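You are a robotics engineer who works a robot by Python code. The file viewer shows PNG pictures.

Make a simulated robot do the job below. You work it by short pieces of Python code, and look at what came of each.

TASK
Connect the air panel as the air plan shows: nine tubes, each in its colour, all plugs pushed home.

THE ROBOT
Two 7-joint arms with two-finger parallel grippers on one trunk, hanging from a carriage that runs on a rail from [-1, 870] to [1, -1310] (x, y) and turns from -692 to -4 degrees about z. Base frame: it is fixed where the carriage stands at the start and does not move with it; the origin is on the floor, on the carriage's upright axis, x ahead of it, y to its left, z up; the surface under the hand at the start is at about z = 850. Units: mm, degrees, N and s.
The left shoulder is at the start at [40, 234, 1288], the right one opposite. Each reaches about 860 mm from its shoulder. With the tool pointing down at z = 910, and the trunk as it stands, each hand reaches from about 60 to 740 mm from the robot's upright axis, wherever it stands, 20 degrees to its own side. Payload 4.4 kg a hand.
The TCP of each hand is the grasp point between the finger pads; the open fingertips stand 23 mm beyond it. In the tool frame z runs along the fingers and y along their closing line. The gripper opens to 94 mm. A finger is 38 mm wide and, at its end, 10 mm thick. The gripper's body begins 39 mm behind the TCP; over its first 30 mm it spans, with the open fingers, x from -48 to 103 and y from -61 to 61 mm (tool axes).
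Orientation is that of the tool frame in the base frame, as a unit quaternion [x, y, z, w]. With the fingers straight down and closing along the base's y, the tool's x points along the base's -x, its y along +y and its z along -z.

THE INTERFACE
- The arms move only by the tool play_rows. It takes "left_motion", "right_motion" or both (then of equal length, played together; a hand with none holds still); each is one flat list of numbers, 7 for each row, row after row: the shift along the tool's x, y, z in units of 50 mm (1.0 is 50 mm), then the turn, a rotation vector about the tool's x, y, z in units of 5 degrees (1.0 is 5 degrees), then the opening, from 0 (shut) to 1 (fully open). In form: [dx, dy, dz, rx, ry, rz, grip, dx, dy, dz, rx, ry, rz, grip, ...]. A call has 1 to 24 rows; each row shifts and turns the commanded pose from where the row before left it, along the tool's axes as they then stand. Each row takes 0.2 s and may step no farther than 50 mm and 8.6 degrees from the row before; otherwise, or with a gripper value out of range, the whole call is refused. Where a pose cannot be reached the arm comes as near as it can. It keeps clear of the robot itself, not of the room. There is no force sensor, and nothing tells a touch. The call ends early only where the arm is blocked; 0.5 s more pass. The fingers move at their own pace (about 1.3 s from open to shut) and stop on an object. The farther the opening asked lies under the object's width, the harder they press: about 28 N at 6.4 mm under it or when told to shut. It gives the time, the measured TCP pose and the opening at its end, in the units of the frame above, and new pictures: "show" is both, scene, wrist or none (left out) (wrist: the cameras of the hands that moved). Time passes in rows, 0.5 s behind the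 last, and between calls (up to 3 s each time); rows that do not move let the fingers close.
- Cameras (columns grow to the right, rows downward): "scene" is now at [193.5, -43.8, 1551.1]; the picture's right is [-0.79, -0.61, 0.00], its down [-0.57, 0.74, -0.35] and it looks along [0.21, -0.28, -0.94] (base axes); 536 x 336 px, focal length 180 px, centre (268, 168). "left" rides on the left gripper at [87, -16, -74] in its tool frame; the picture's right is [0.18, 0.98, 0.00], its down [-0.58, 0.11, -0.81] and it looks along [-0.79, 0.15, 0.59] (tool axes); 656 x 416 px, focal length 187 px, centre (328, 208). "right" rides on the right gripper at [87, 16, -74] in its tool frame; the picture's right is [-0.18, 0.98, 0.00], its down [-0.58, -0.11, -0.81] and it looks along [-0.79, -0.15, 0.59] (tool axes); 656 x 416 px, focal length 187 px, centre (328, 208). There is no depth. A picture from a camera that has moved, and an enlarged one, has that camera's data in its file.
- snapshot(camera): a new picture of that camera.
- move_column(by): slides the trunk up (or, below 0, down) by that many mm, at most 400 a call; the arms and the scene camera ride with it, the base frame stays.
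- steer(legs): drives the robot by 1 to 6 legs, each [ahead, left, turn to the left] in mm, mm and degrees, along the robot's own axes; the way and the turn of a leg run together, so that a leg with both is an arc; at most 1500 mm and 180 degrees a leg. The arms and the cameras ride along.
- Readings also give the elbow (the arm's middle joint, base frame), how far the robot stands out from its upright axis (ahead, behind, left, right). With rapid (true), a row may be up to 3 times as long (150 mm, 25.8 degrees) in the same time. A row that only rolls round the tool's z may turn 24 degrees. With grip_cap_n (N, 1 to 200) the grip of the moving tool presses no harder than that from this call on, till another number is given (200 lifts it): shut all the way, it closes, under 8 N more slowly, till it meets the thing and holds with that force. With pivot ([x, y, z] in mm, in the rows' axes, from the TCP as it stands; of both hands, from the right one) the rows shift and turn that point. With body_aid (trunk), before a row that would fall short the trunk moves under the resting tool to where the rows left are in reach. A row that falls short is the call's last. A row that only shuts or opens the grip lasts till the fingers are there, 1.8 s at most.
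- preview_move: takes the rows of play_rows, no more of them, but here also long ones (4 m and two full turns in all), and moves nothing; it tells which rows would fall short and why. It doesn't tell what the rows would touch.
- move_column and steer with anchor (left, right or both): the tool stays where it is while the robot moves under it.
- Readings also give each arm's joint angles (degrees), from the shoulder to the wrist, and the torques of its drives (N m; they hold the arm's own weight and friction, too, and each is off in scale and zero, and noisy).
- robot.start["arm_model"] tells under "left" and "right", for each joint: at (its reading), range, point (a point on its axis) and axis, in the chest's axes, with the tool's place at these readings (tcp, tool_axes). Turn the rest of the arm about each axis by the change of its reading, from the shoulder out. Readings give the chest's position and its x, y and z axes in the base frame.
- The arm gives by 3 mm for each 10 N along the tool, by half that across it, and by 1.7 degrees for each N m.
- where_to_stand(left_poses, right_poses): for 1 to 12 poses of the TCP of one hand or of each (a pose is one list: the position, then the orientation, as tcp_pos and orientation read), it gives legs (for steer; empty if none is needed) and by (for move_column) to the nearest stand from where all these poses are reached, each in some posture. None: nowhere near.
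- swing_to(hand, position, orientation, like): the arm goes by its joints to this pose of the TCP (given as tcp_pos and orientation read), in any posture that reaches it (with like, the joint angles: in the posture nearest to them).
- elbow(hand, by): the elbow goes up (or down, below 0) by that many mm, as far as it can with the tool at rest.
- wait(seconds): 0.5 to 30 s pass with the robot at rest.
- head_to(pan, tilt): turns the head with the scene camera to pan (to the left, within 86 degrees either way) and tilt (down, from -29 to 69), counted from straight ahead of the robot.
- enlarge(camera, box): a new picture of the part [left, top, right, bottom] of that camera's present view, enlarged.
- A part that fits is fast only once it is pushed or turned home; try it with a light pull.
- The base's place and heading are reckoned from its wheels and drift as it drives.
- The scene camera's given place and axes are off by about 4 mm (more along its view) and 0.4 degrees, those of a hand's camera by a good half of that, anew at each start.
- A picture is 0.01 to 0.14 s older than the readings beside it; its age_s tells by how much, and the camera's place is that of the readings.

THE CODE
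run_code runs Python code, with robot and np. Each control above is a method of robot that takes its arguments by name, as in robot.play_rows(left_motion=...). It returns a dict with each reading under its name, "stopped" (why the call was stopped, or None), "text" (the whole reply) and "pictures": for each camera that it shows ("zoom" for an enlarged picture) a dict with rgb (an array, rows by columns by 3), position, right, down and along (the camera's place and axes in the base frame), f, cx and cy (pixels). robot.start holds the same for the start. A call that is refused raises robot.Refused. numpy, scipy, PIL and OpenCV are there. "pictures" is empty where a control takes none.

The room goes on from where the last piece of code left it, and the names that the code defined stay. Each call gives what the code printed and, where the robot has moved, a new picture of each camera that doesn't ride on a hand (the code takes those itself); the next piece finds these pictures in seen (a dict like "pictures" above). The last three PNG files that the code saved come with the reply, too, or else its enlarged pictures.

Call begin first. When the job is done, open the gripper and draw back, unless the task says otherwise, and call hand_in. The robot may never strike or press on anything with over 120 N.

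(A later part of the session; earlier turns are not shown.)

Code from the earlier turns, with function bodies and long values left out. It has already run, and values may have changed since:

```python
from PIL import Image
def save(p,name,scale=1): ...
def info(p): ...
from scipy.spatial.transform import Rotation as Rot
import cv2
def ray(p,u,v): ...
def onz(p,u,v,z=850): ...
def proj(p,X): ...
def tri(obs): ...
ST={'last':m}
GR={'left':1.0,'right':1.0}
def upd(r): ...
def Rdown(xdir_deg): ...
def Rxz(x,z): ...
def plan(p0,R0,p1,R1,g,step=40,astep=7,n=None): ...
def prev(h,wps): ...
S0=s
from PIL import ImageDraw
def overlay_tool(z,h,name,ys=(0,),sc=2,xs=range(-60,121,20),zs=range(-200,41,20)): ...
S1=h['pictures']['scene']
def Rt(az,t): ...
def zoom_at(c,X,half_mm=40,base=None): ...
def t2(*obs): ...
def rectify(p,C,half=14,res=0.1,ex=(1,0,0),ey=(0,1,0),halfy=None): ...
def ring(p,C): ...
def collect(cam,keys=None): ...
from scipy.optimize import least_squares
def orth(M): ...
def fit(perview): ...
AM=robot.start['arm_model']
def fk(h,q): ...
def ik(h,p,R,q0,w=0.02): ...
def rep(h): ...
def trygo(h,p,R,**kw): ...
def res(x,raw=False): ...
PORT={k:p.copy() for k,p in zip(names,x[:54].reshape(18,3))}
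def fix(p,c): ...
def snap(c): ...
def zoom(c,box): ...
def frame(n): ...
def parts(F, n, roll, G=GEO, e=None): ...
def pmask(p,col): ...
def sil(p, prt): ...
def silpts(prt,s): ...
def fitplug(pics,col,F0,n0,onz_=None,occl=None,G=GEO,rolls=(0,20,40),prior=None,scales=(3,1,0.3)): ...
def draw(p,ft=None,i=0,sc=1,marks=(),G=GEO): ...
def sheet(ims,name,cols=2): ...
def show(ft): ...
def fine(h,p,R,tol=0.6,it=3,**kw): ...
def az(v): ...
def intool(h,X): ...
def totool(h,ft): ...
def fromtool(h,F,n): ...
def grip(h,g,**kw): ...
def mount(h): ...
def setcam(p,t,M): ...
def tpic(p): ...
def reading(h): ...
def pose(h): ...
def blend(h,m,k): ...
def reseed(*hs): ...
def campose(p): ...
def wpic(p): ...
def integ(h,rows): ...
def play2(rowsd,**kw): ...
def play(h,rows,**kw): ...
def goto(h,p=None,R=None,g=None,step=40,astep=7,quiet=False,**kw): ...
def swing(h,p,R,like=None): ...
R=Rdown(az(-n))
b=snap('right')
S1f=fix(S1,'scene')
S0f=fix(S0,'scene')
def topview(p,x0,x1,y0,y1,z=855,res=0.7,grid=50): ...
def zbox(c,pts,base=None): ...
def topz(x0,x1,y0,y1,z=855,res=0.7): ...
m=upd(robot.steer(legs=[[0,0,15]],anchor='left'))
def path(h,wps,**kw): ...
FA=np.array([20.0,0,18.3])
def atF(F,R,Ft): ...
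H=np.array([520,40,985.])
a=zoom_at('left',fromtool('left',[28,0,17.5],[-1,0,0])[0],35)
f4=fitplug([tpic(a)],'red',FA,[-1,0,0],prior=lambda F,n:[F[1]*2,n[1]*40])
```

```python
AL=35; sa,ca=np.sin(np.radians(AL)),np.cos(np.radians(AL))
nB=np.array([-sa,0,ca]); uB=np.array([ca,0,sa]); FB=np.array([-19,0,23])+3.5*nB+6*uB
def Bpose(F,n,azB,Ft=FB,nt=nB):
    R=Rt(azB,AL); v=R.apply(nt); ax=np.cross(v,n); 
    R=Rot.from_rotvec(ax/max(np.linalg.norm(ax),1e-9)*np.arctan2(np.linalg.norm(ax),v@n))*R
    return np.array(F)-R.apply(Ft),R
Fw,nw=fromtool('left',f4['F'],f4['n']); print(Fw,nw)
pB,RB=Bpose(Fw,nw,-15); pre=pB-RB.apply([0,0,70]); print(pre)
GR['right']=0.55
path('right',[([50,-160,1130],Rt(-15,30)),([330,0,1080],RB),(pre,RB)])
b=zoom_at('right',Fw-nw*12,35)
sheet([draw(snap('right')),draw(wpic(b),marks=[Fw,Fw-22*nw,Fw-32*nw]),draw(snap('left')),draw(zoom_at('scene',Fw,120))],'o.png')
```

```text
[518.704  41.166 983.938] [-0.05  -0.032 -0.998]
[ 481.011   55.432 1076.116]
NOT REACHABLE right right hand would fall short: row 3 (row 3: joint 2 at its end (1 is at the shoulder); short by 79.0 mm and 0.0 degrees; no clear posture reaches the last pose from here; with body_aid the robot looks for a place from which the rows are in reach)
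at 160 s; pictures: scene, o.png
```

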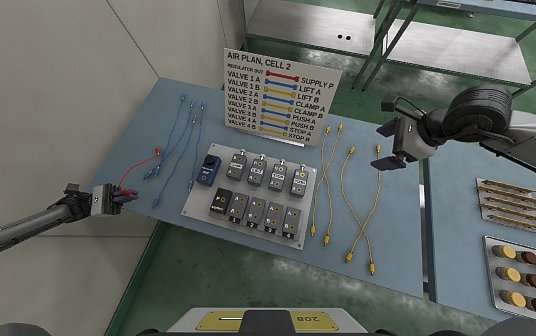

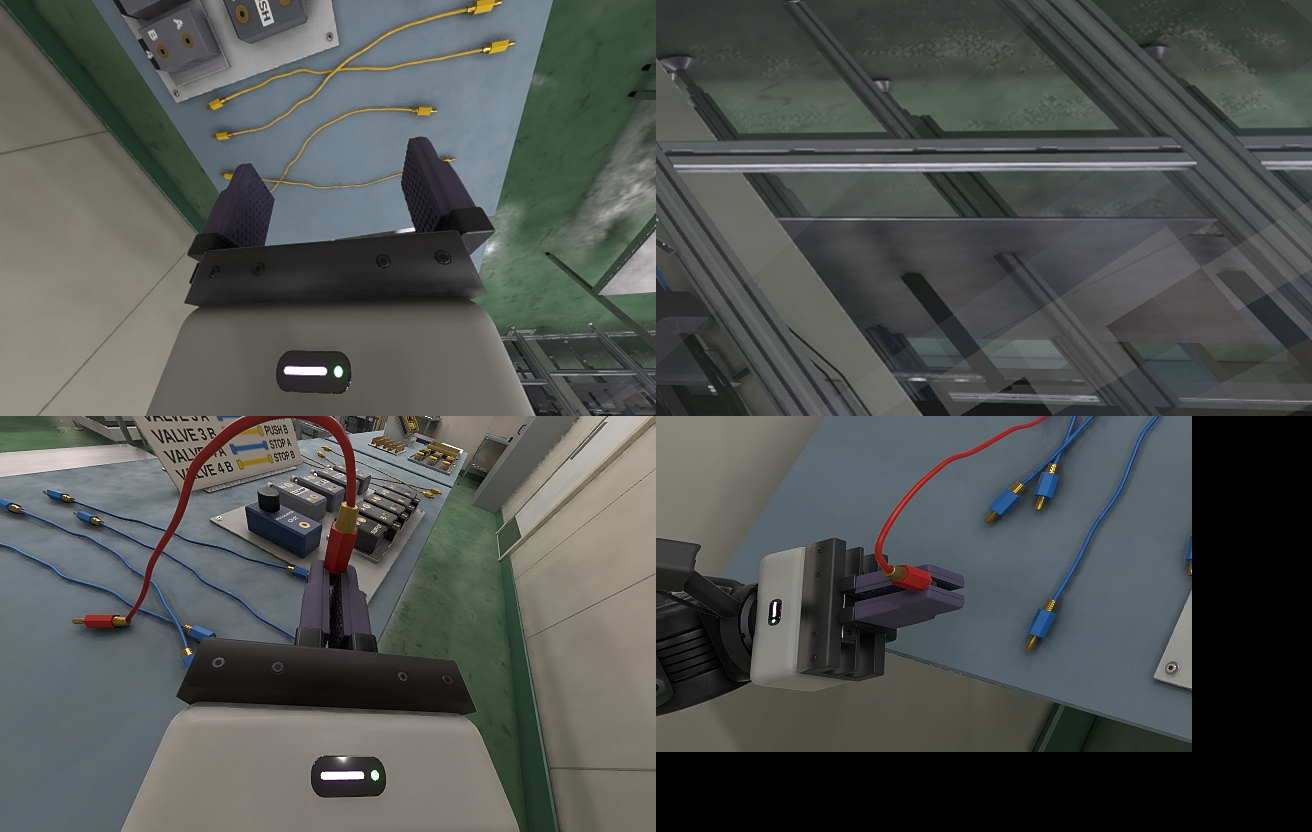

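```python
def fkc(h,q):
    m=AM[h]; Rm=np.eye(3); t=np.zeros(3); pts=[]
    for i in range(7):
        a=np.array(m['axis'][i]); a=a/np.linalg.norm(a); pt=np.array(m['point'][i]); pts.append(Rm@pt+t)
        Ri=cv2.Rodrigues(a*np.radians(q[i]-m['at'][i]))[0]; t=t+Rm@(pt-Ri@pt); Rm=Rm@Ri
    return Rm@np.array(m['tcp'])+t,Rm@np.array(m['tool_axes']).T,np.array(pts)
def curbase():
    r=ST['last']; return (r['chest position'][1],az(r['chest axes'][0]),r['chest position'][2])
QN=np.array([80,50,-95,110,-90,60,0.])
def ikb(h,p,R,base=None,q0=QN,mg=6):
    y0,hd,cz=base or curbase(); C=Rot.from_euler('z',hd,degrees=True); c=np.array([0,y0,cz])
    pc=C.inv().apply(np.array(p,float)-c); Rc=(C.inv()*R).as_matrix(); rg=np.array(AM[h]['range'])
    W=np.array([1,.3,2,.3,.3,.3,.2])*0.03
    def res(q):
        f=fkc(h,q); return np.r_[f[0]-pc,np.degrees(cv2.Rodrigues(f[1].T@Rc)[0].ravel())*5,W*(q-q0)]
    lo=rg[:,0]+mg; hi=rg[:,1]-mg; lo[3]=20; hi[3]=141
    s=least_squares(res,np.clip(q0,lo+1,hi-1),bounds=(lo,hi),max_nfev=60)
    return s.x.round(0),round(float(np.linalg.norm(s.fun[:6])),1),(C.apply(fkc(h,s.x)[2][3])+c).round()
def Bp(F,azB): return Bpose(F,np.array([0,0,-1.]),azB)
tests=[('right',*Bp([520,40,985],-15)),('right',*Bp([500,-40,985],-15)),('left',*atF([520,40,985],Rt(-150,90),FA)),('left',*atF([615,-160,857],Rt(110,0),FA)),
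('right',*Bp(PORT['P'],-30)),('right',*Bp(PORT['OUT'],-80)),('right',*Bp(PORT['CA'],-10)),('right',*Bp(PORT['4A'],-30)),('left',*atF([560,-300,857],Rt(90,0),FA)),('left',*atF([508,54,857],Rt(-90,0),FA))]
for base in [(257,-60,1286),(257,-50,1286),(200,-55,1286),(150,-60,1286),(150,-70,1286)]:
    print(base)
    for h_,p_,R_ in tests: print('  ',h_,p_.round(),*ikb(h_,p_,R_,base))
```

```text
(257, -60, 1286)
   right [ 516.   41. 1018.] [  68.  -17.  -90.   75. -139.   65.   53.] 37.5 [  99. -105. 1155.]
   right [ 496.  -39. 1018.] [  75.  -16.  -95.   68. -129.   58.   48.] 0.0 [ 101. -123. 1192.]
   left [536.  49. 965.] [  57.   64.  -97.   75.    3.   79. -131.] 0.0 [ 581.  362. 1176.]
   left [ 622. -179.  875.] [  73.   27. -103.   46.  -90.   63. -166.] 32.3 [ 512.  124. 1179.]
   right [245. -28. 929.] [  63.   13. -105.  117. -158.   79.   84.] 0.0 [ -68. -207. 1111.]
   right [348. -86. 929.] [  65.   -7.  -99.   82. -147.   96.  114.] 0.0 [  47. -144. 1124.]
   right [ 237. -139.  929.] [  65.   27.  -98.  109. -143.   53.   46.] 0.0 [-153. -237. 1133.]
   right [-21. -45. 929.] [ -32.    1.    0.  141. -158.   78.  -29.] 40.6 [-273.  249.  951.]
   left [ 560. -320.  875.] [  78.   13. -114.   43.  -90.   56. -166.] 110.0 [ 451.   55. 1195.]
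   left [508.  74. 875.] [  63.   63.  -98.  108. -114.   64.   22.] 0.0 [ 587.  351. 1193.]
(257, -50, 1286)
   right [ 516.   41. 1018.] [  76.  -13.  -96.   74. -134.   65.   63.] 0.0 [ 157. -115. 1194.]
   right [ 496.  -39. 1018.] [  77.   -4.  -96.   78. -131.   61.   58.] 0.0 [ 121. -166. 1199.]
   left [536.  49. 965.] [  60.   50.  -96.   66.   -2.   82. -124.] 0.0 [ 555.  371. 1150.]
   left [ 622. -179.  875.] [  75.   13. -106.   40.  -90.   62. -166.] 58.6 [ 477.  141. 1179.]
   right [245. -28. 929.] [  70.   19. -113.  123. -158.   80.   99.] 0.1 [  -8. -244. 1153.]
   right [348. -86. 929.] [  66.    4.  -99.   90. -145.   99.  121.] 0.0 [  70. -181. 1127.]
   right [ 237. -139.  929.] [  63.   38.  -98.  117. -149.   55.   54.] 0.0 [-135. -271. 1142.]
   right [-21. -45. 929.] [ -38.  -17.   14.  141. -158.   74.  -44.] 53.7 [-203.  293.  983.]
   left [ 560. -320.  875.] [  78.    1. -117.   39.  -90.   54. -166.] 139.2 [ 422.   84. 1194.]
   left [508.  74. 875.] [  65.   50.  -98.  101. -112.   67.   16.] 0.0 [ 563.  366. 1173.]
(200, -55, 1286)
   right [ 516.   41. 1018.] [  66.  -17.  -90.   79. -143.   70.   59.] 35.6 [ 129. -149. 1147.]
   right [ 496.  -39. 1018.] [  75.  -14.  -95.   75. -134.   64.   59.] 0.0 [ 126. -179. 1189.]
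   left [536.  49. 965.] [  57.   64.  -98.   77.    0.   81. -130.] 0.0 [ 570.  356. 1176.]
   left [ 622. -179.  875.] [  74.   28. -105.   52.  -90.   63. -166.] 22.6 [ 524.  115. 1184.]
   right [245. -28. 929.] [  67.    8. -113.  121. -158.   86.  100.] 0.0 [   8. -260. 1131.]
   right [348. -86. 929.] [  63.   -6. -100.   88. -146.  102.  122.] 0.0 [  77. -193. 1115.]
   right [ 237. -139.  929.] [  61.   29.  -99.  118. -152.   61.   57.] 0.0 [-124. -300. 1118.]
   right [-21. -45. 929.] [ -49.  -17.    4.  141. -158.   63.  -49.] 62.1 [-224.  298. 1025.]
   left [ 560. -320.  875.] [  79.   12. -116.   48.  -90.   56. -166.] 93.7 [ 463.   34. 1199.]
   left [508.  74. 875.] [  62.   65.  -99.  112. -116.   64.   19.] 0.0 [ 575.  354. 1193.]
(150, -60, 1286)
   right [ 516.   41. 1018.] [  60.  -17.  -90.   87. -149.   69.   59.] 88.8 [  89. -195. 1114.]
   right [ 496.  -39. 1018.] [  66.  -17.  -90.   80. -142.   69.   56.] 33.7 [  97. -208. 1143.]
   left [536.  49. 965.] [  52.   75. -100.   84.    2.   82. -138.] 0.0 [ 577.  328. 1206.]
   left [ 622. -179.  875.] [  69.   43.  -97.   65.  -96.   65. -166.] 0.0 [ 561.  110. 1178.]
   right [245. -28. 929.] [  65.   -2. -114.  119. -158.   89.  100.] 0.0 [  18. -269. 1114.]
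   right [348. -86. 929.] [  60.  -15. -101.   85. -148.  105.  121.] 0.0 [  80. -199. 1104.]
   right [ 237. -139.  929.] [  59.   20.  -99.  118. -154.   67.   58.] 0.0 [-114. -319. 1096.]
   right [-21. -45. 929.] [ -58.  -17.   -4.  141. -158.   55.  -55.] 63.8 [-230.  302. 1071.]
   left [ 560. -320.  875.] [  79.   24. -116.   58.  -90.   56. -166.] 58.8 [ 504.   -3. 1207.]
   left [508.  74. 875.] [  57.   78.  -99.  119. -120.   58.   21.] 0.0 [ 579.  335. 1221.]
(150, -70, 1286)
   right [ 516.   41. 1018.] [  52.  -17.  -90.   91. -153.   66.   50.] 137.3 [  19. -180. 1073.]
   right [ 496.  -39. 1018.] [  61.  -17.  -90.   86. -145.   64.   49.] 87.5 [  29. -207. 1116.]
   left [536.  49. 965.] [  45.   86. -103.   87.    9.   83. -148.] 0.0 [ 595.  286. 1241.]
   left [ 622. -179.  875.] [  67.   58.  -97.   76.  -96.   61. -161.] 0.0 [ 588.  105. 1196.]
   right [245. -28. 929.] [  62.   -7. -113.  115. -158.   86.   91.] 0.0 [ -27. -243. 1104.]
   right [348. -86. 929.] [  53.  -17.  -97.   86. -158.  103.  110.] 31.9 [  18. -178. 1071.]
   right [ 237. -139.  929.] [  59.   11. -100.  112. -150.   64.   51.] 0.0 [-139. -282. 1092.]
   right [-21. -45. 929.] [ -51.  -17.   -5.  141. -158.   66.  -59.] 60.5 [-190.  315. 1039.]
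   left [ 560. -320.  875.] [  79.   38. -115.   65.  -90.   56. -166.] 38.4 [ 533.  -22. 1213.]
   left [508.  74. 875.] [  52.   89. -102.  124. -124.   50.   27.] 0.0 [ 593.  299. 1259.]
at 160 s; pictures: none, as the robot has not moved
```

```python
def turn_to(hd,anchor=None):
    d=hd-curbase()[1]; kw={'anchor':anchor} if anchor else {}
    m=upd(robot.steer(legs=[[0,0,float(d)]],**kw)); reseed(); print('turn',np.round(curbase(),1),m['stopped'],m['left_tcp_pos'],m['right_tcp_pos']); return not m['stopped']
def slide_to(y,anchor=None):
    y0,hd,_=curbase(); d=y-y0; kw={'anchor':anchor} if anchor else {}
    m=upd(robot.steer(legs=[[float(d*np.sin(np.radians(hd))),float(d*np.cos(np.radians(hd))),0]],**kw)); reseed(); print('slide',np.round(curbase(),1),m['stopped'],m['left_tcp_pos'],m['right_tcp_pos']); return not m['stopped']
def column_to(z,anchor=None):
    kw={'anchor':anchor} if anchor else {}
    m=upd(robot.move_column(by=float(z-curbase()[2]),**kw)); reseed(); print('column',np.round(curbase(),1),m['stopped'],m['left_tcp_pos'],m['right_tcp_pos']); return not m['stopped']
turn_to(-48,'left')
def inhandA(h,col,F0=FA,n0=(-1,0,0)):
    a=snap(h); blend(h,campose(a),0.3)
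    a=tpic(zoom_at(h,[28,0,18],35,tpic(a)))
    f=fitplug([a],col,F0,n0,prior=lambda F,n:[F[1]*3,n[1]*60],occl=lambda p,X:X[:,0]<19); print('inhand A',show(f)); return f,a
f4,a=inhandA('left','red')
Fw,nw=fromtool('left',f4['F'],f4['n']); print(Fw,nw)
pB,RB=Bpose(Fw,nw,-15); pre=pB-RB.apply([0,0,70]); print(pre)
ok=path('right',[([200,-160,1130],Rt(0,30)),([380,0,1090],RB),(pre,RB)])
b=zoom_at('right',Fw-nw*12,35)
sheet([draw(snap('right')),draw(wpic(b),marks=[Fw,Fw-22*nw,Fw-32*nw]),draw(snap('left')),draw(zoom_at('scene',Fw,120))],'o.png')
```

```text
turn [ 256.9  -47.7 1283.1] None [538.4, 51.9, 966.2] [66.2, -260.7, 1151.5]
inhand A {'F': array([20.08,  0.2 , 18.38]), 'n': array([-0.998, -0.001,  0.067]), 'roll': 38.8, 'rms': 0.166, 'N': [95]}
[522.717  42.86  986.155] [-0.051 -0.04  -0.998]
[ 485.123   57.852 1078.259]
right at [ 485.    56.8 1079.4] err [-0.1 -1.1  1.1] ang 0.29 gap 51.5 J [89, -9, -100, 86, -122, 69, 71] elb [168, -132, 1269]
at 168 s; pictures: scene, o.png
```

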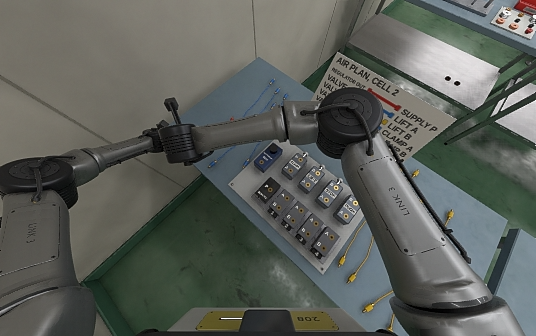

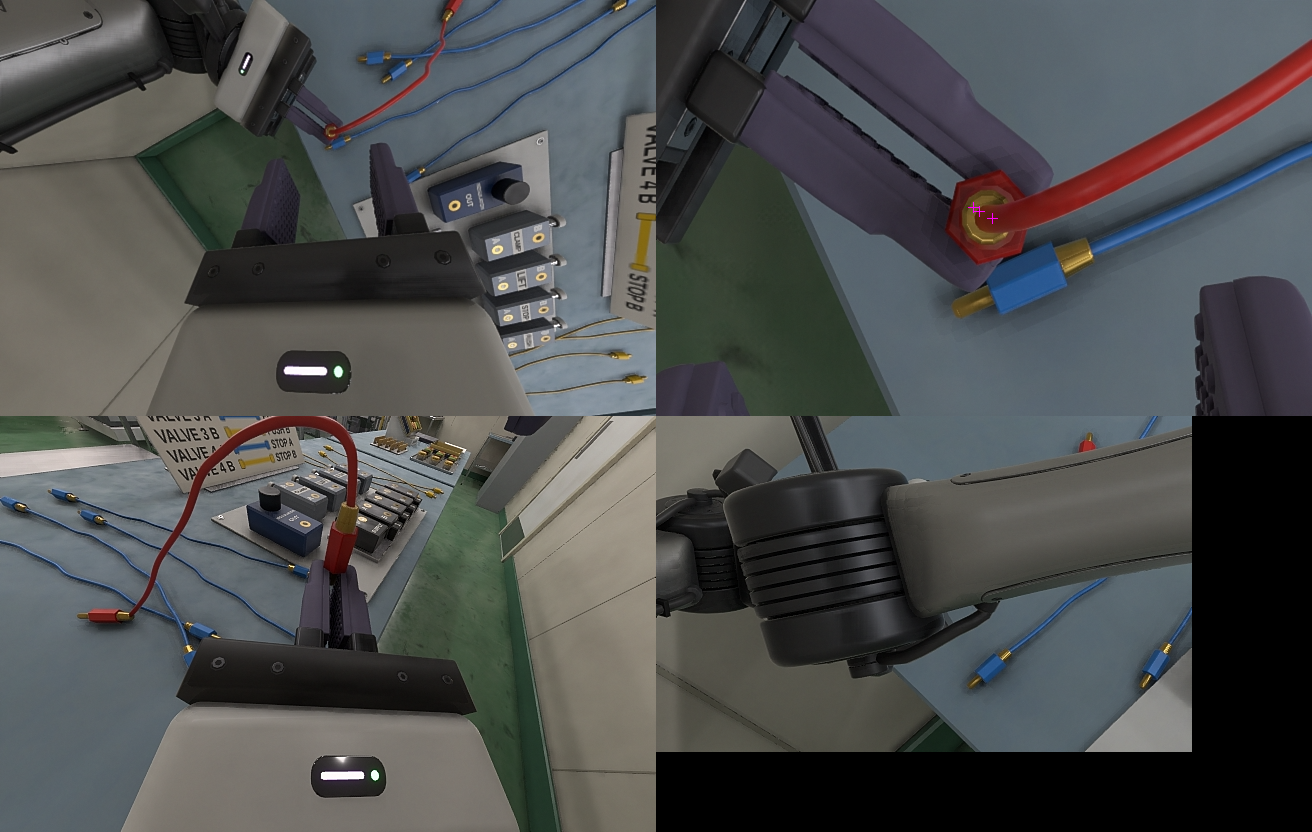

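```python
def topfit(h,col,Fw,nw):
    b=snap(h); blend(h,campose(b),0.3); b=wpic(zoom_at(h,Fw-nw*15,30,wpic(b)))
    f=fitplug([b],col,Fw,nw,prior=lambda F,n:np.r_[((F-Fw)@nw)*10,(n-nw)*300,(F-Fw)*0.1]); 
    print('topfit',show(f),'shift',(f['F']-Fw).round(1)); return f,b
def flat_az(f):
    e1,e2=f['e']; v=e1*np.cos(f['roll'])+e2*np.sin(f['roll']); return az(v)%60   # azimuth of a hex vertex = tool azimuth that gives flats to the pads
f5,b=topfit('right','red',Fw,nw); print(flat_az(f5))
azB=-15+((flat_az(f5)+15+30)%60-30); print(azB)
draw(b,f5).save('o.png')
```

```text
topfit {'F': array([520.98,  41.96, 986.28]), 'n': array([-0.051, -0.04 , -0.998]), 'roll': 9.4, 'rms': 0.281, 'N': [65]} shift [-1.7 -0.9  0.1]
20.557691750031324
-39.442308249968676
at 168 s; pictures: o.png
```

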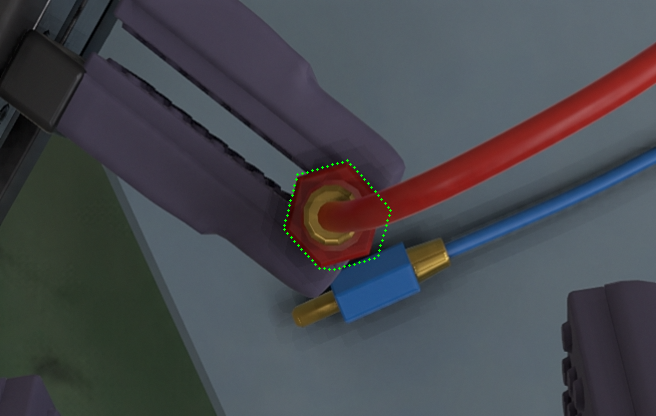

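```python
pB,RB=Bpose(f5['F'],f5['n'],20); pre=pB-RB.apply([0,0,70])
ok=path('right',[(pre,RB)])
f5,b=topfit('right','red',f5['F'],f5['n']); pB,RB=Bpose(f5['F'],f5['n'],20)
GR['right']=0.45
ok=ok and path('right',[(pB-RB.apply([0,0,30]),RB),(pB-RB.apply([0,0,6]),RB)],step=12)
def fingers(h):
    p,R=pose(h); g=ST['last'][h+'_finger_gap']/2; return [p+R.apply([xx,yy,23]) for xx in (19,-19) for yy in (g,-g)]
a=wpic(zoom_at('left',f5['F']+[0,0,20],45)); b=wpic(zoom_at('right',f5['F']+[0,0,20],35))
sheet([draw(snap('left')),draw(a,f5,None,marks=fingers('right')),draw(snap('right')),draw(b,f5,None)],'o.png')
```

```text
right at [ 484.7   30.3 1079. ] err [ 0.2 -0.4 -0.4] ang 0.47 gap 51.5 J [87, -2, -99, 85, -105, 52, 25] elb [136, -175, 1270]
topfit {'F': array([520.85,  42.05, 986.28]), 'n': array([-0.051, -0.04 , -0.998]), 'roll': 66.7, 'rms': 0.226, 'N': [66]} shift [-0.1  0.1  0. ]
right at [ 515.6   42.8 1025.5] err [-0.6  1.6  0.7] ang 0.42 gap 42.8 J [82, -8, -101, 73, -106, 48, 20] elb [155, -143, 1231]
at 172 s; pictures: scene, o.png
```

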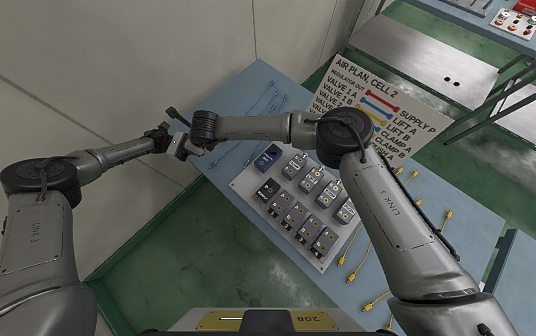

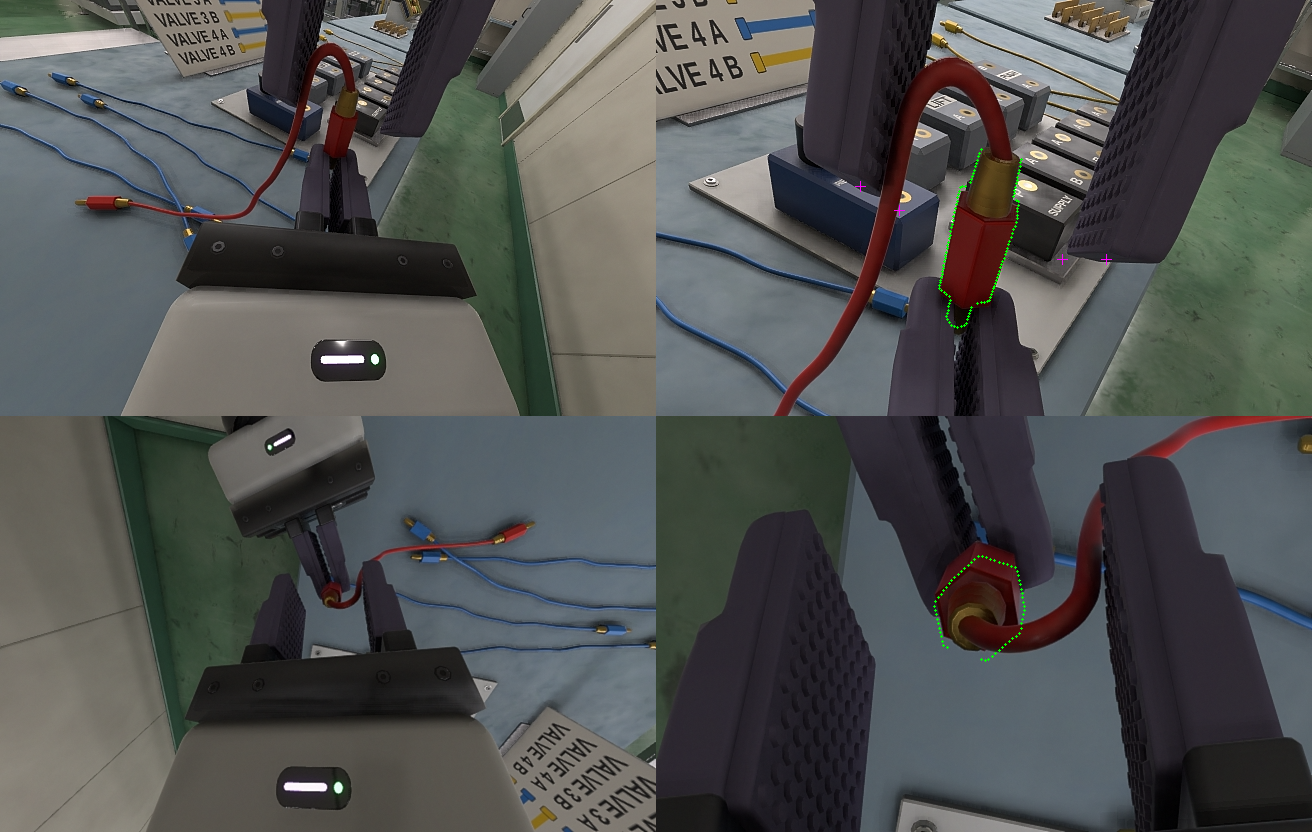

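```python
uW=RB.apply(uB)
path('right',[(pB-RB.apply([0,0,30])-uW*15,RB),(pB-uW*60+[0,0,10],RB)],step=12)
f4,a4=inhandA('left','red')
a=wpic(zoom_at('left',f5['F']+[0,0,20],45)); b=wpic(zoom_at('right',f5['F']+[0,0,20],35))
sheet([draw(snap('left')),draw(a,f5,None,marks=fingers('right')),draw(snap('right')),draw(b,f5,None)],'o.png')
```

```text
right at [ 462.7   21.2 1033.3] err [-0.2 -0.5 -0.1] ang 0.38 gap 42.7 J [83, 1, -101, 88, -111, 49, 27] elb [122, -189, 1241]
inhand A {'F': array([20.15,  0.2 , 17.97]), 'n': array([-1.   , -0.004,  0.027]), 'roll': 38.8, 'rms': 0.165, 'N': [98]}
at 181 s; pictures: scene, o.png
```

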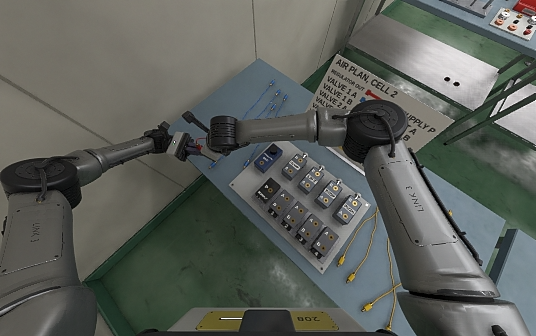

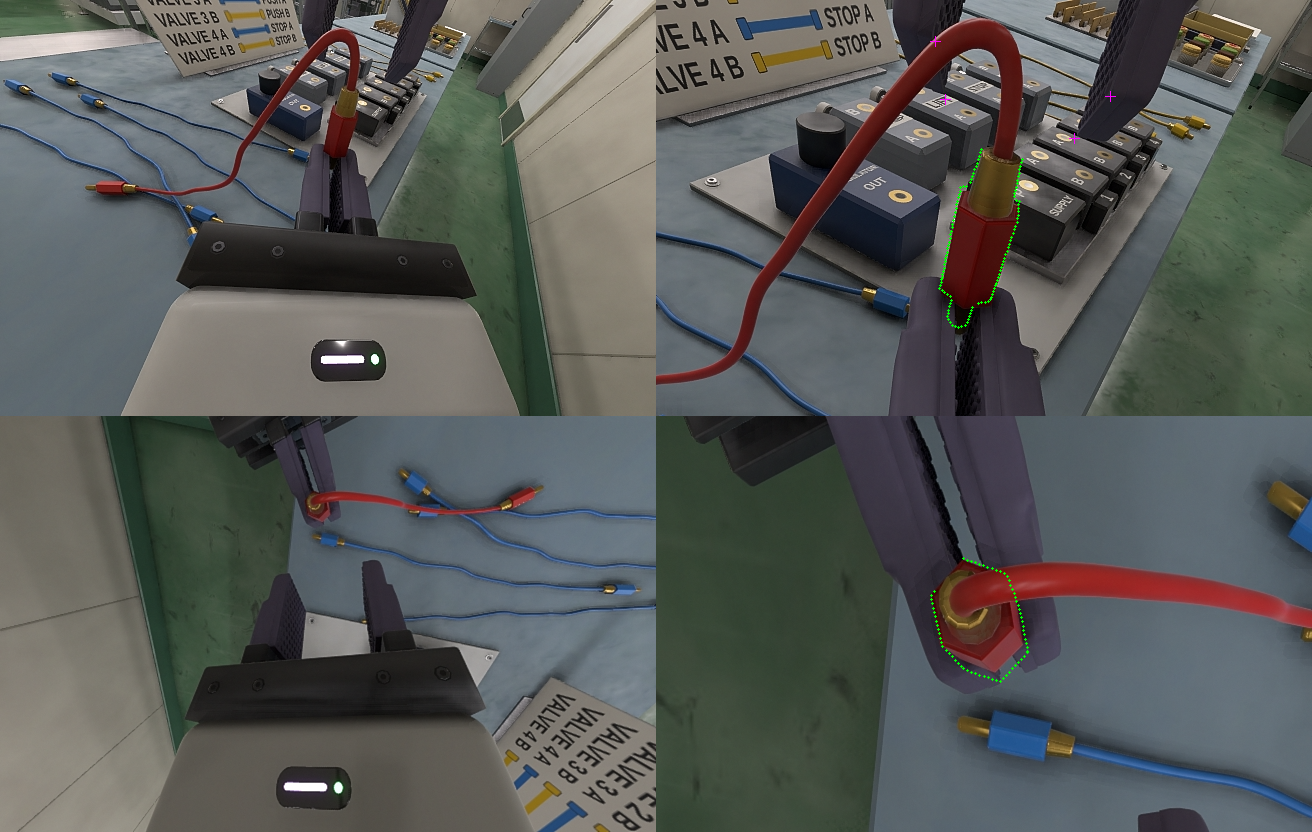

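```python
Fw,nw=fromtool('left',f4['F'],f4['n'])
b=wpic(zoom_at('right',Fw-nw*15,30))
f5=fitplug([b],'red',Fw,nw,prior=lambda F,n:np.r_[((F-Fw)@nw)*10,(n-nw)*300,(F-Fw)*0.1],occl=lambda p,X:(X-Fw)@nw>0.5); print(show(f5),f5['F']-Fw)
pB,RB=Bpose(f5['F'],f5['n'],20); uW=RB.apply(uB); nW=RB.apply(nB)
GR['right']=0.27
path('right',[(pB-uW*50-nW*2,RB),(pB-nW*2,RB)],step=10)
a=wpic(zoom_at('left',f5['F']+[0,0,20],35)); b=wpic(zoom_at('right',f5['F']+[0,0,20],35))
sheet([draw(snap('left')),draw(a,f5,None,marks=fingers('right')),draw(snap('right')),draw(b,f5,None)],'o.png')
```

```text
{'F': array([522.55,  43.11, 986.19]), 'n': array([-0.015, -0.022, -1.   ]), 'roll': 8.5, 'rms': 0.309, 'N': [69]} [-0.441 -0.017  0.004]
right at [ 518.7   42.7 1021.7] err [-1.   0.   0.2] ang 0.28 gap 25.6 J [81, -7, -101, 73, -107, 45, 20] elb [155, -143, 1228]
at 183 s; pictures: scene, o.png
```

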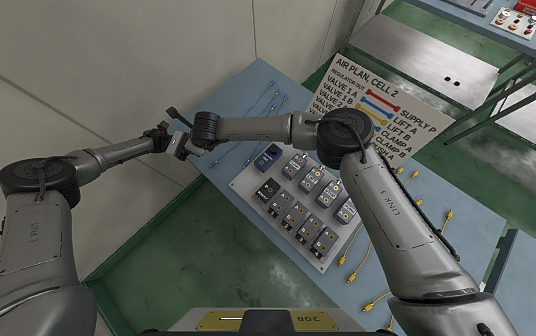

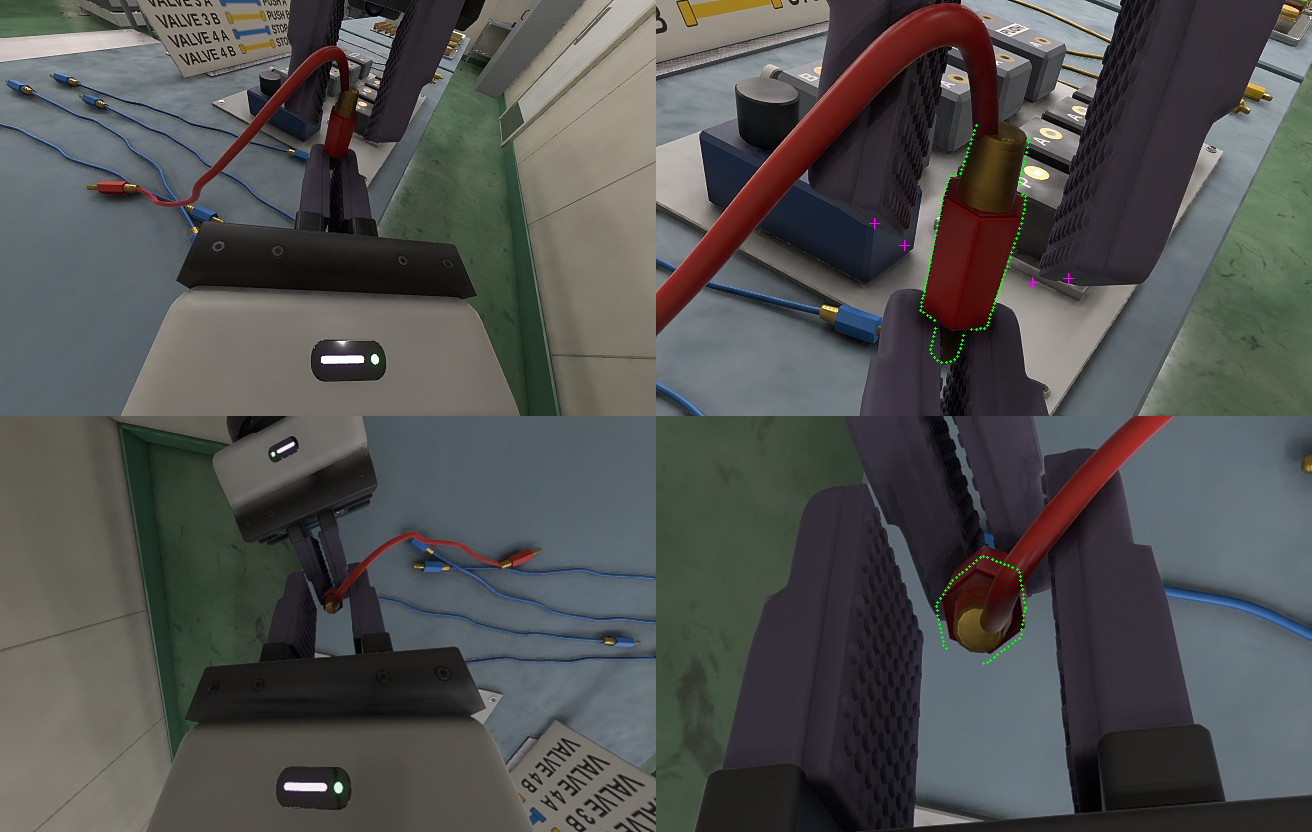

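```python
goto('right',pB-nW*0.5,RB)
grip('right',0.0)
a0=zoom_at('left',f5['F']+[0,0,15],35)
grip('left',0.3)
pA,RA=pose('left'); goto('left',pA+[0,0,-4],RA); goto('left',pA-RA.apply([0,0,45])+[0,0,-30],RA,step=15)
a=wpic(zoom_at('left',f5['F']+[0,0,10],35)); b=wpic(zoom_at('right',f5['F']+[0,0,20],25))
sheet([draw(snap('left')),draw(a,f5,None,marks=fingers('right')),draw(a0),draw(b,f5,None)],'o.png')
```

```text
right at [ 519.    42.3 1020.4] err [-0.6 -0.3  0.4] ang 0.28 gap 25.6 J [81, -7, -101, 73, -107, 45, 20] elb [157, -141, 1225]
right gap 13.3 None
left gap 28.0 None
left at [536.7  52.  962. ] err [-2.   0.1 -0.1] ang 0.26 gap 28.0 J [71, 43, -119, 63, 13, 83, -133] elb [557, 343, 1178]
left at [577.4  74.5 936.5] err [-0.1 -0.2  0.3] ang 0.31 gap 28.0 J [66, 40, -117, 47, 12, 94, -134] elb [549, 331, 1150]
at 189 s; pictures: scene, o.png
```

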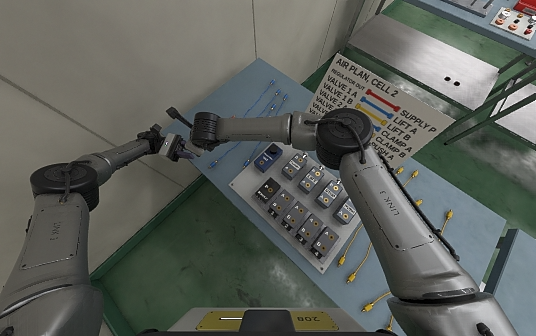

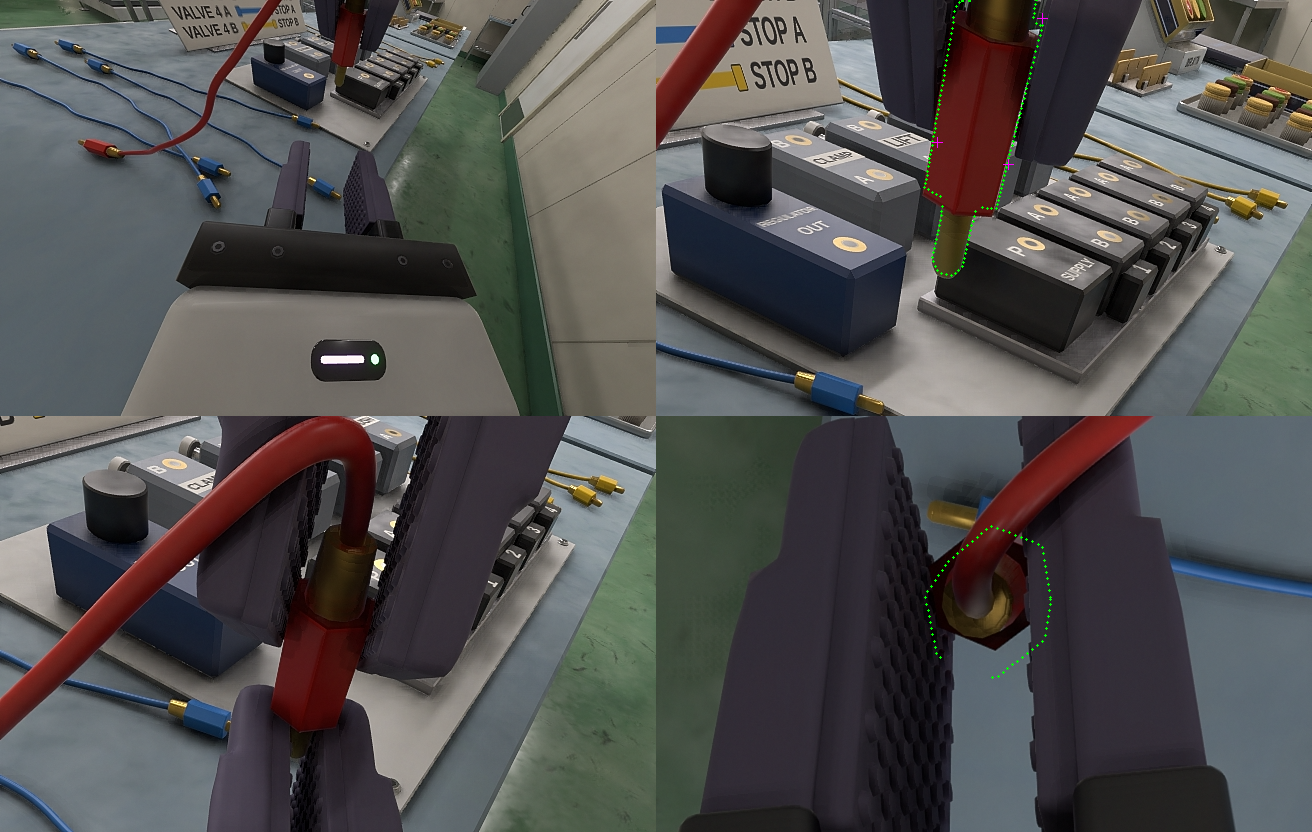

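```python
path('left',[([640,60,980],Rt(-150,70))])
path('right',[([445,0,990],Rt(10,35))],step=20)
a=wpic(snap('left')); s=snap('scene')
sheet([draw(a),draw(snap('right')),topz(400,760,-260,110)],'o.png')
```

```text
left at [639.6  60.4 980.2] err [-0.4  0.4  0.2] ang 0.33 gap 28.0 J [77, 40, -121, 44, 0, 89, -126] elb [562, 320, 1206]
right at [445.7  -0.5 988.5] err [ 0.7 -0.5 -1.5] ang 0.15 gap 13.3 J [78, 4, -103, 91, -126, 48, 43] elb [100, -202, 1206]
at 195 s; pictures: scene, o.png
```

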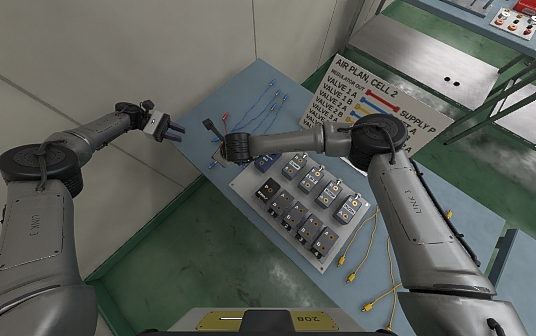

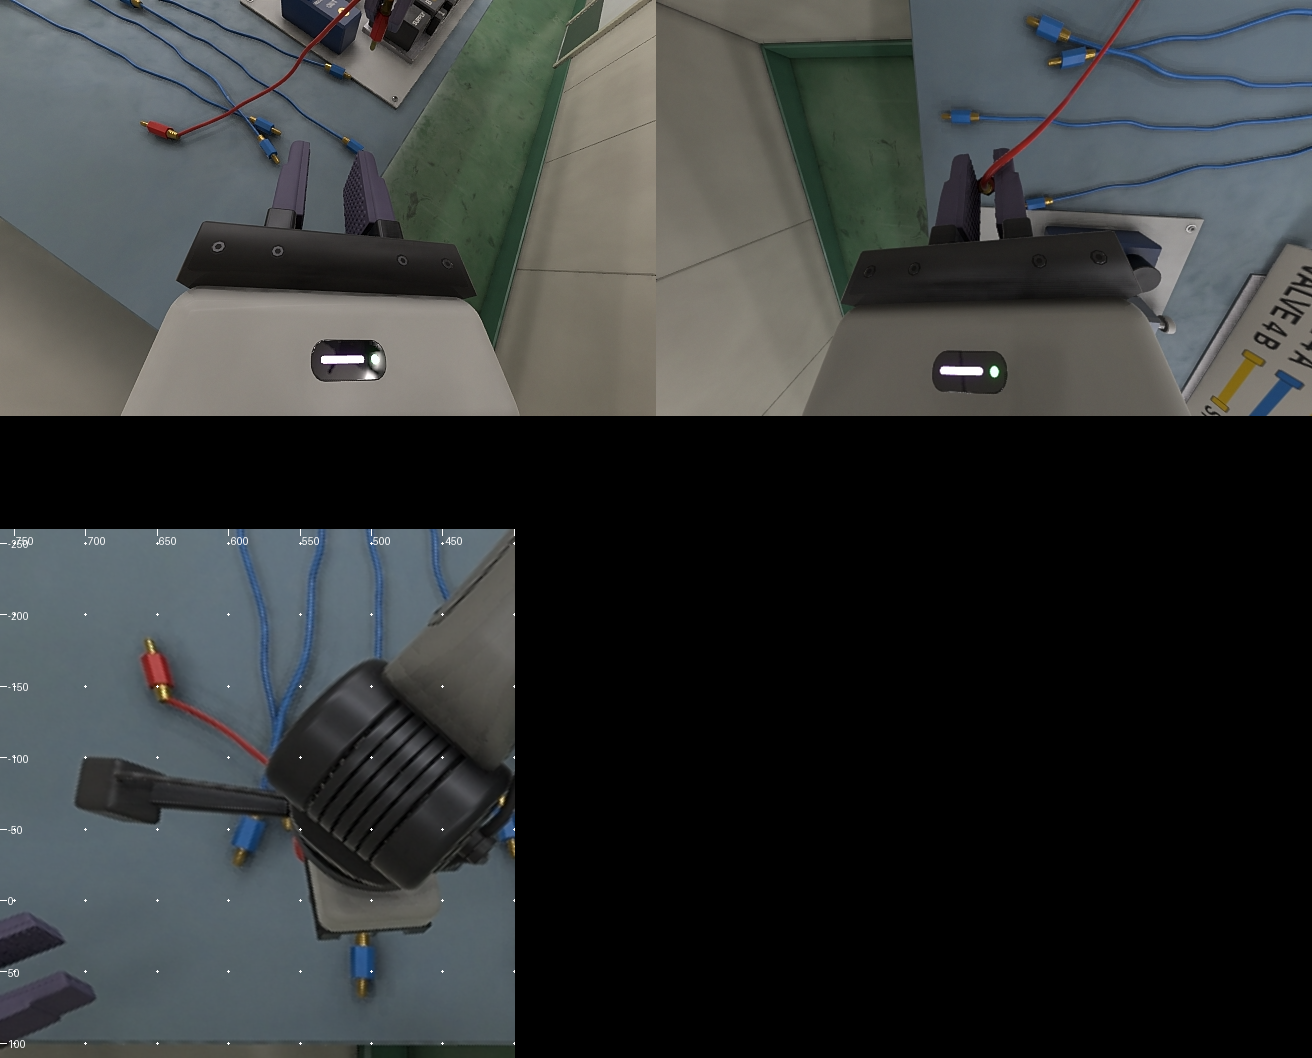

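```python
z=zoom_at('scene',[650,-165,857],40); f6=fitplug([z],'red',[653,-173,857],[0.29,-0.96,0],onz_=857,rolls=(30,)); print(show(f6))
Ra=Rdown(az(-f6['n'])); pa=f6['F']-Ra.apply([20.3,0,17.5])
for base in [(200,-60,1230),(170,-60,1230),(170,-55,1230),(140,-55,1230),(200,-65,1200),(257,-70,1200)]:
    print(base)
    for h_,p_,R_ in [('left',pa,Ra),('left',pa+[0,0,70],Ra),('right',np.array([450,-50,980]),Rt(10,35))]: print('  ',h_,p_.round(),*ikb(h_,p_,R_,base,mg=3))
```

```text
{'F': array([ 652.42, -169.42,  856.99]), 'n': array([ 0.286, -0.958, -0.004]), 'roll': 20.4, 'rms': 0.257, 'N': [118]}
(200, -60, 1230)
   left [ 658. -189.  874.] [  78.   37. -103.   57.  -90.   67. -169.] 28.4 [ 552.  115. 1159.]
   left [ 658. -189.  944.] [  83.   40.  -99.   61.  -90.   75. -169.] 21.5 [ 562.  126. 1188.]
   right [450 -50 980] [  77.   -9.  -96.   83. -118.   53.   29.] 0.0 [  70. -217. 1147.]
(170, -60, 1230)
   left [ 658. -189.  874.] [  79.   41. -104.   62.  -90.   67. -169.] 20.3 [ 564.  110. 1163.]
   left [ 658. -189.  944.] [  83.   44. -100.   66.  -90.   74. -169.] 14.1 [ 573.  123. 1191.]
   right [450 -50 980] [  77.  -11.  -96.   85. -121.   55.   33.] 0.0 [  80. -235. 1144.]
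(170, -55, 1230)
   left [ 658. -189.  874.] [  79.   34. -105.   58.  -90.   66. -169.] 29.9 [ 549.  114. 1161.]
   left [ 658. -189.  944.] [  84.   36. -101.   62.  -90.   74. -169.] 23.4 [ 559.  125. 1190.]
   right [450 -50 980] [  77.   -6.  -96.   89. -123.   56.   38.] 0.0 [  92. -253. 1145.]
(140, -55, 1230)
   left [ 658. -189.  874.] [  80.   38. -106.   63.  -90.   66. -169.] 22.4 [ 560.  108. 1166.]
   left [ 658. -189.  944.] [  84.   41. -101.   68.  -90.   74. -169.] 16.6 [ 569.  122. 1193.]
   right [450 -50 980] [  77.   -8.  -96.   90. -126.   58.   41.] 0.0 [ 104. -270. 1142.]
(200, -65, 1200)
   left [ 658. -189.  874.] [  80.   46. -100.   63.  -90.   70. -169.] 16.0 [ 571.  117. 1143.]
   left [ 658. -189.  944.] [  84.   48.  -97.   66.  -90.   78. -169.] 10.9 [ 578.  127. 1170.]
   right [450 -50 980] [  81.  -14.  -95.   80. -113.   54.   25.] 0.0 [  62. -202. 1140.]
(257, -70, 1200)
   left [ 658. -189.  874.] [  79.   45.  -98.   56.  -90.   71. -169.] 23.7 [ 559.  122. 1139.]
   left [ 658. -189.  944.] [  84.   48.  -96.   60.  -90.   78. -169.] 17.9 [ 568.  131. 1168.]
   right [450 -50 980] [  81.  -17.  -95.   71. -103.   51.   11.] 0.0 [  41. -138. 1144.]
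at 196 s; pictures: 685_zoom.png
```

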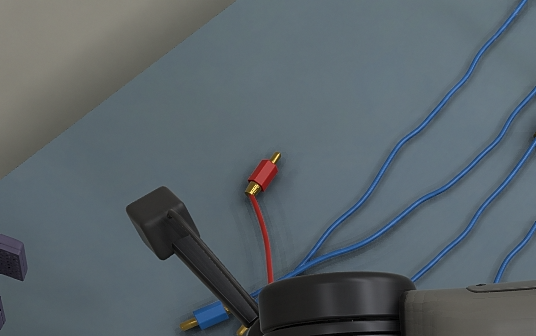

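```python
path('right',[([400,25,985],Rt(10,35))],step=10)
a=wpic(snap('left')); z=wpic(zoom_at('left',[625,-140,857],60,a))
sheet([draw(a),draw(z),topz(400,760,-260,110)],'o.png')
```

```text
right at [400.4  26.2 985.2] err [0.4 1.2 0.2] ang 0.29 gap 13.3 J [76, 7, -104, 102, -134, 52, 52] elb [83, -212, 1197]
at 198 s; pictures: scene, o.png
```

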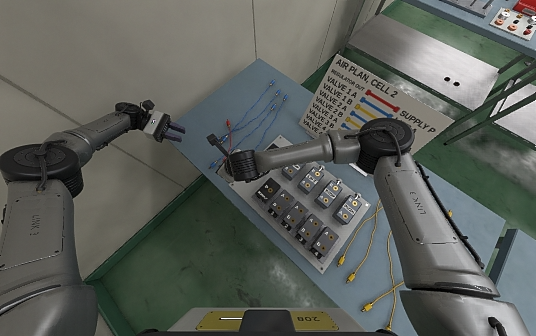

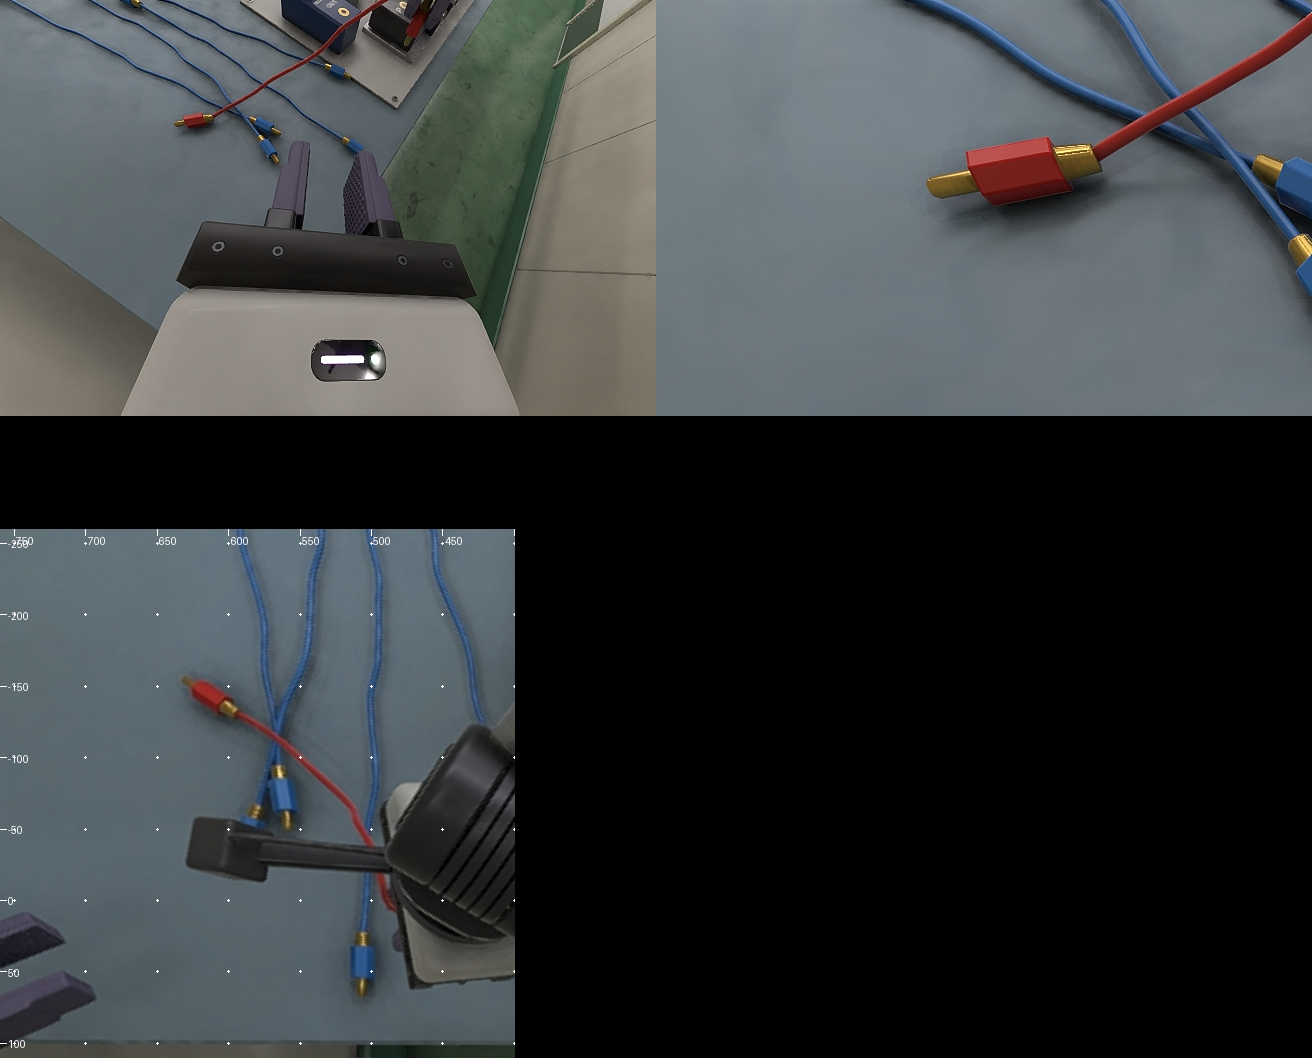

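```python
path('right',[([425,5,965],Rt(10,35))],step=10)
turn_to(-58,'both')
z=zoom_at('scene',[618,-148,857],40); f6=fitplug([z],'red',[622,-150,857],[0.8,-0.6,0],onz_=857,rolls=(30,)); print(show(f6))
FP=np.array([20.3,0,17.3])
def hoverA(h,col,F,n,via=(),g=0.3,zt=857):
    F=np.array(F,float); R=Rdown(az(-np.array(n))); T=F-R.apply(FP); GR[h]=g
    if not path(h,list(via)+[(T+[0,0,70],R),(T+[0,0,22],R)],step=30): return None,None
    a=snap(h); blend(h,campose(a),0.35); a=wpic(zoom_at(h,F-np.array(n)*9,35,wpic(a)))
    f=fitplug([a],col,F,n,onz_=zt); print('hover',show(f),'shift',(f['F']-F).round(1)); return f,a
f7,a=hoverA('left','red',f6['F'],f6['n'],via=[([650,-30,1000],Rt(-180,35))])
if f7: sheet([draw(snap('left')),draw(a,f7)],'o.png')
```

```text
right at [424.6   4.7 965.7] err [-0.4 -0.3  0.7] ang 0.32 gap 13.3 J [76, 6, -105, 94, -131, 47, 47] elb [85, -204, 1192]
turn [ 257.2  -58.2 1294.6] None [638.5, 57.8, 980.1] [423.4, 3.9, 965.6]
{'F': array([ 632.68, -149.77,  856.99]), 'n': array([ 0.759, -0.652, -0.007]), 'roll': 129.8, 'rms': 0.253, 'N': [106]}
left at [ 648.1 -160.6  895.3] err [ 0.   2.4 -1. ] ang 0.13 gap 28.0 J [73, 11, -122, 10, -57, 68, -165] elb [447, 74, 1164]
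hover {'F': array([ 635.37, -150.96,  856.95]), 'n': array([ 0.753, -0.658, -0.001]), 'roll': 22.2, 'rms': 0.186, 'N': [123]} shift [ 2.7 -1.2 -0. ]
at 210 s; pictures: scene, o.png
```

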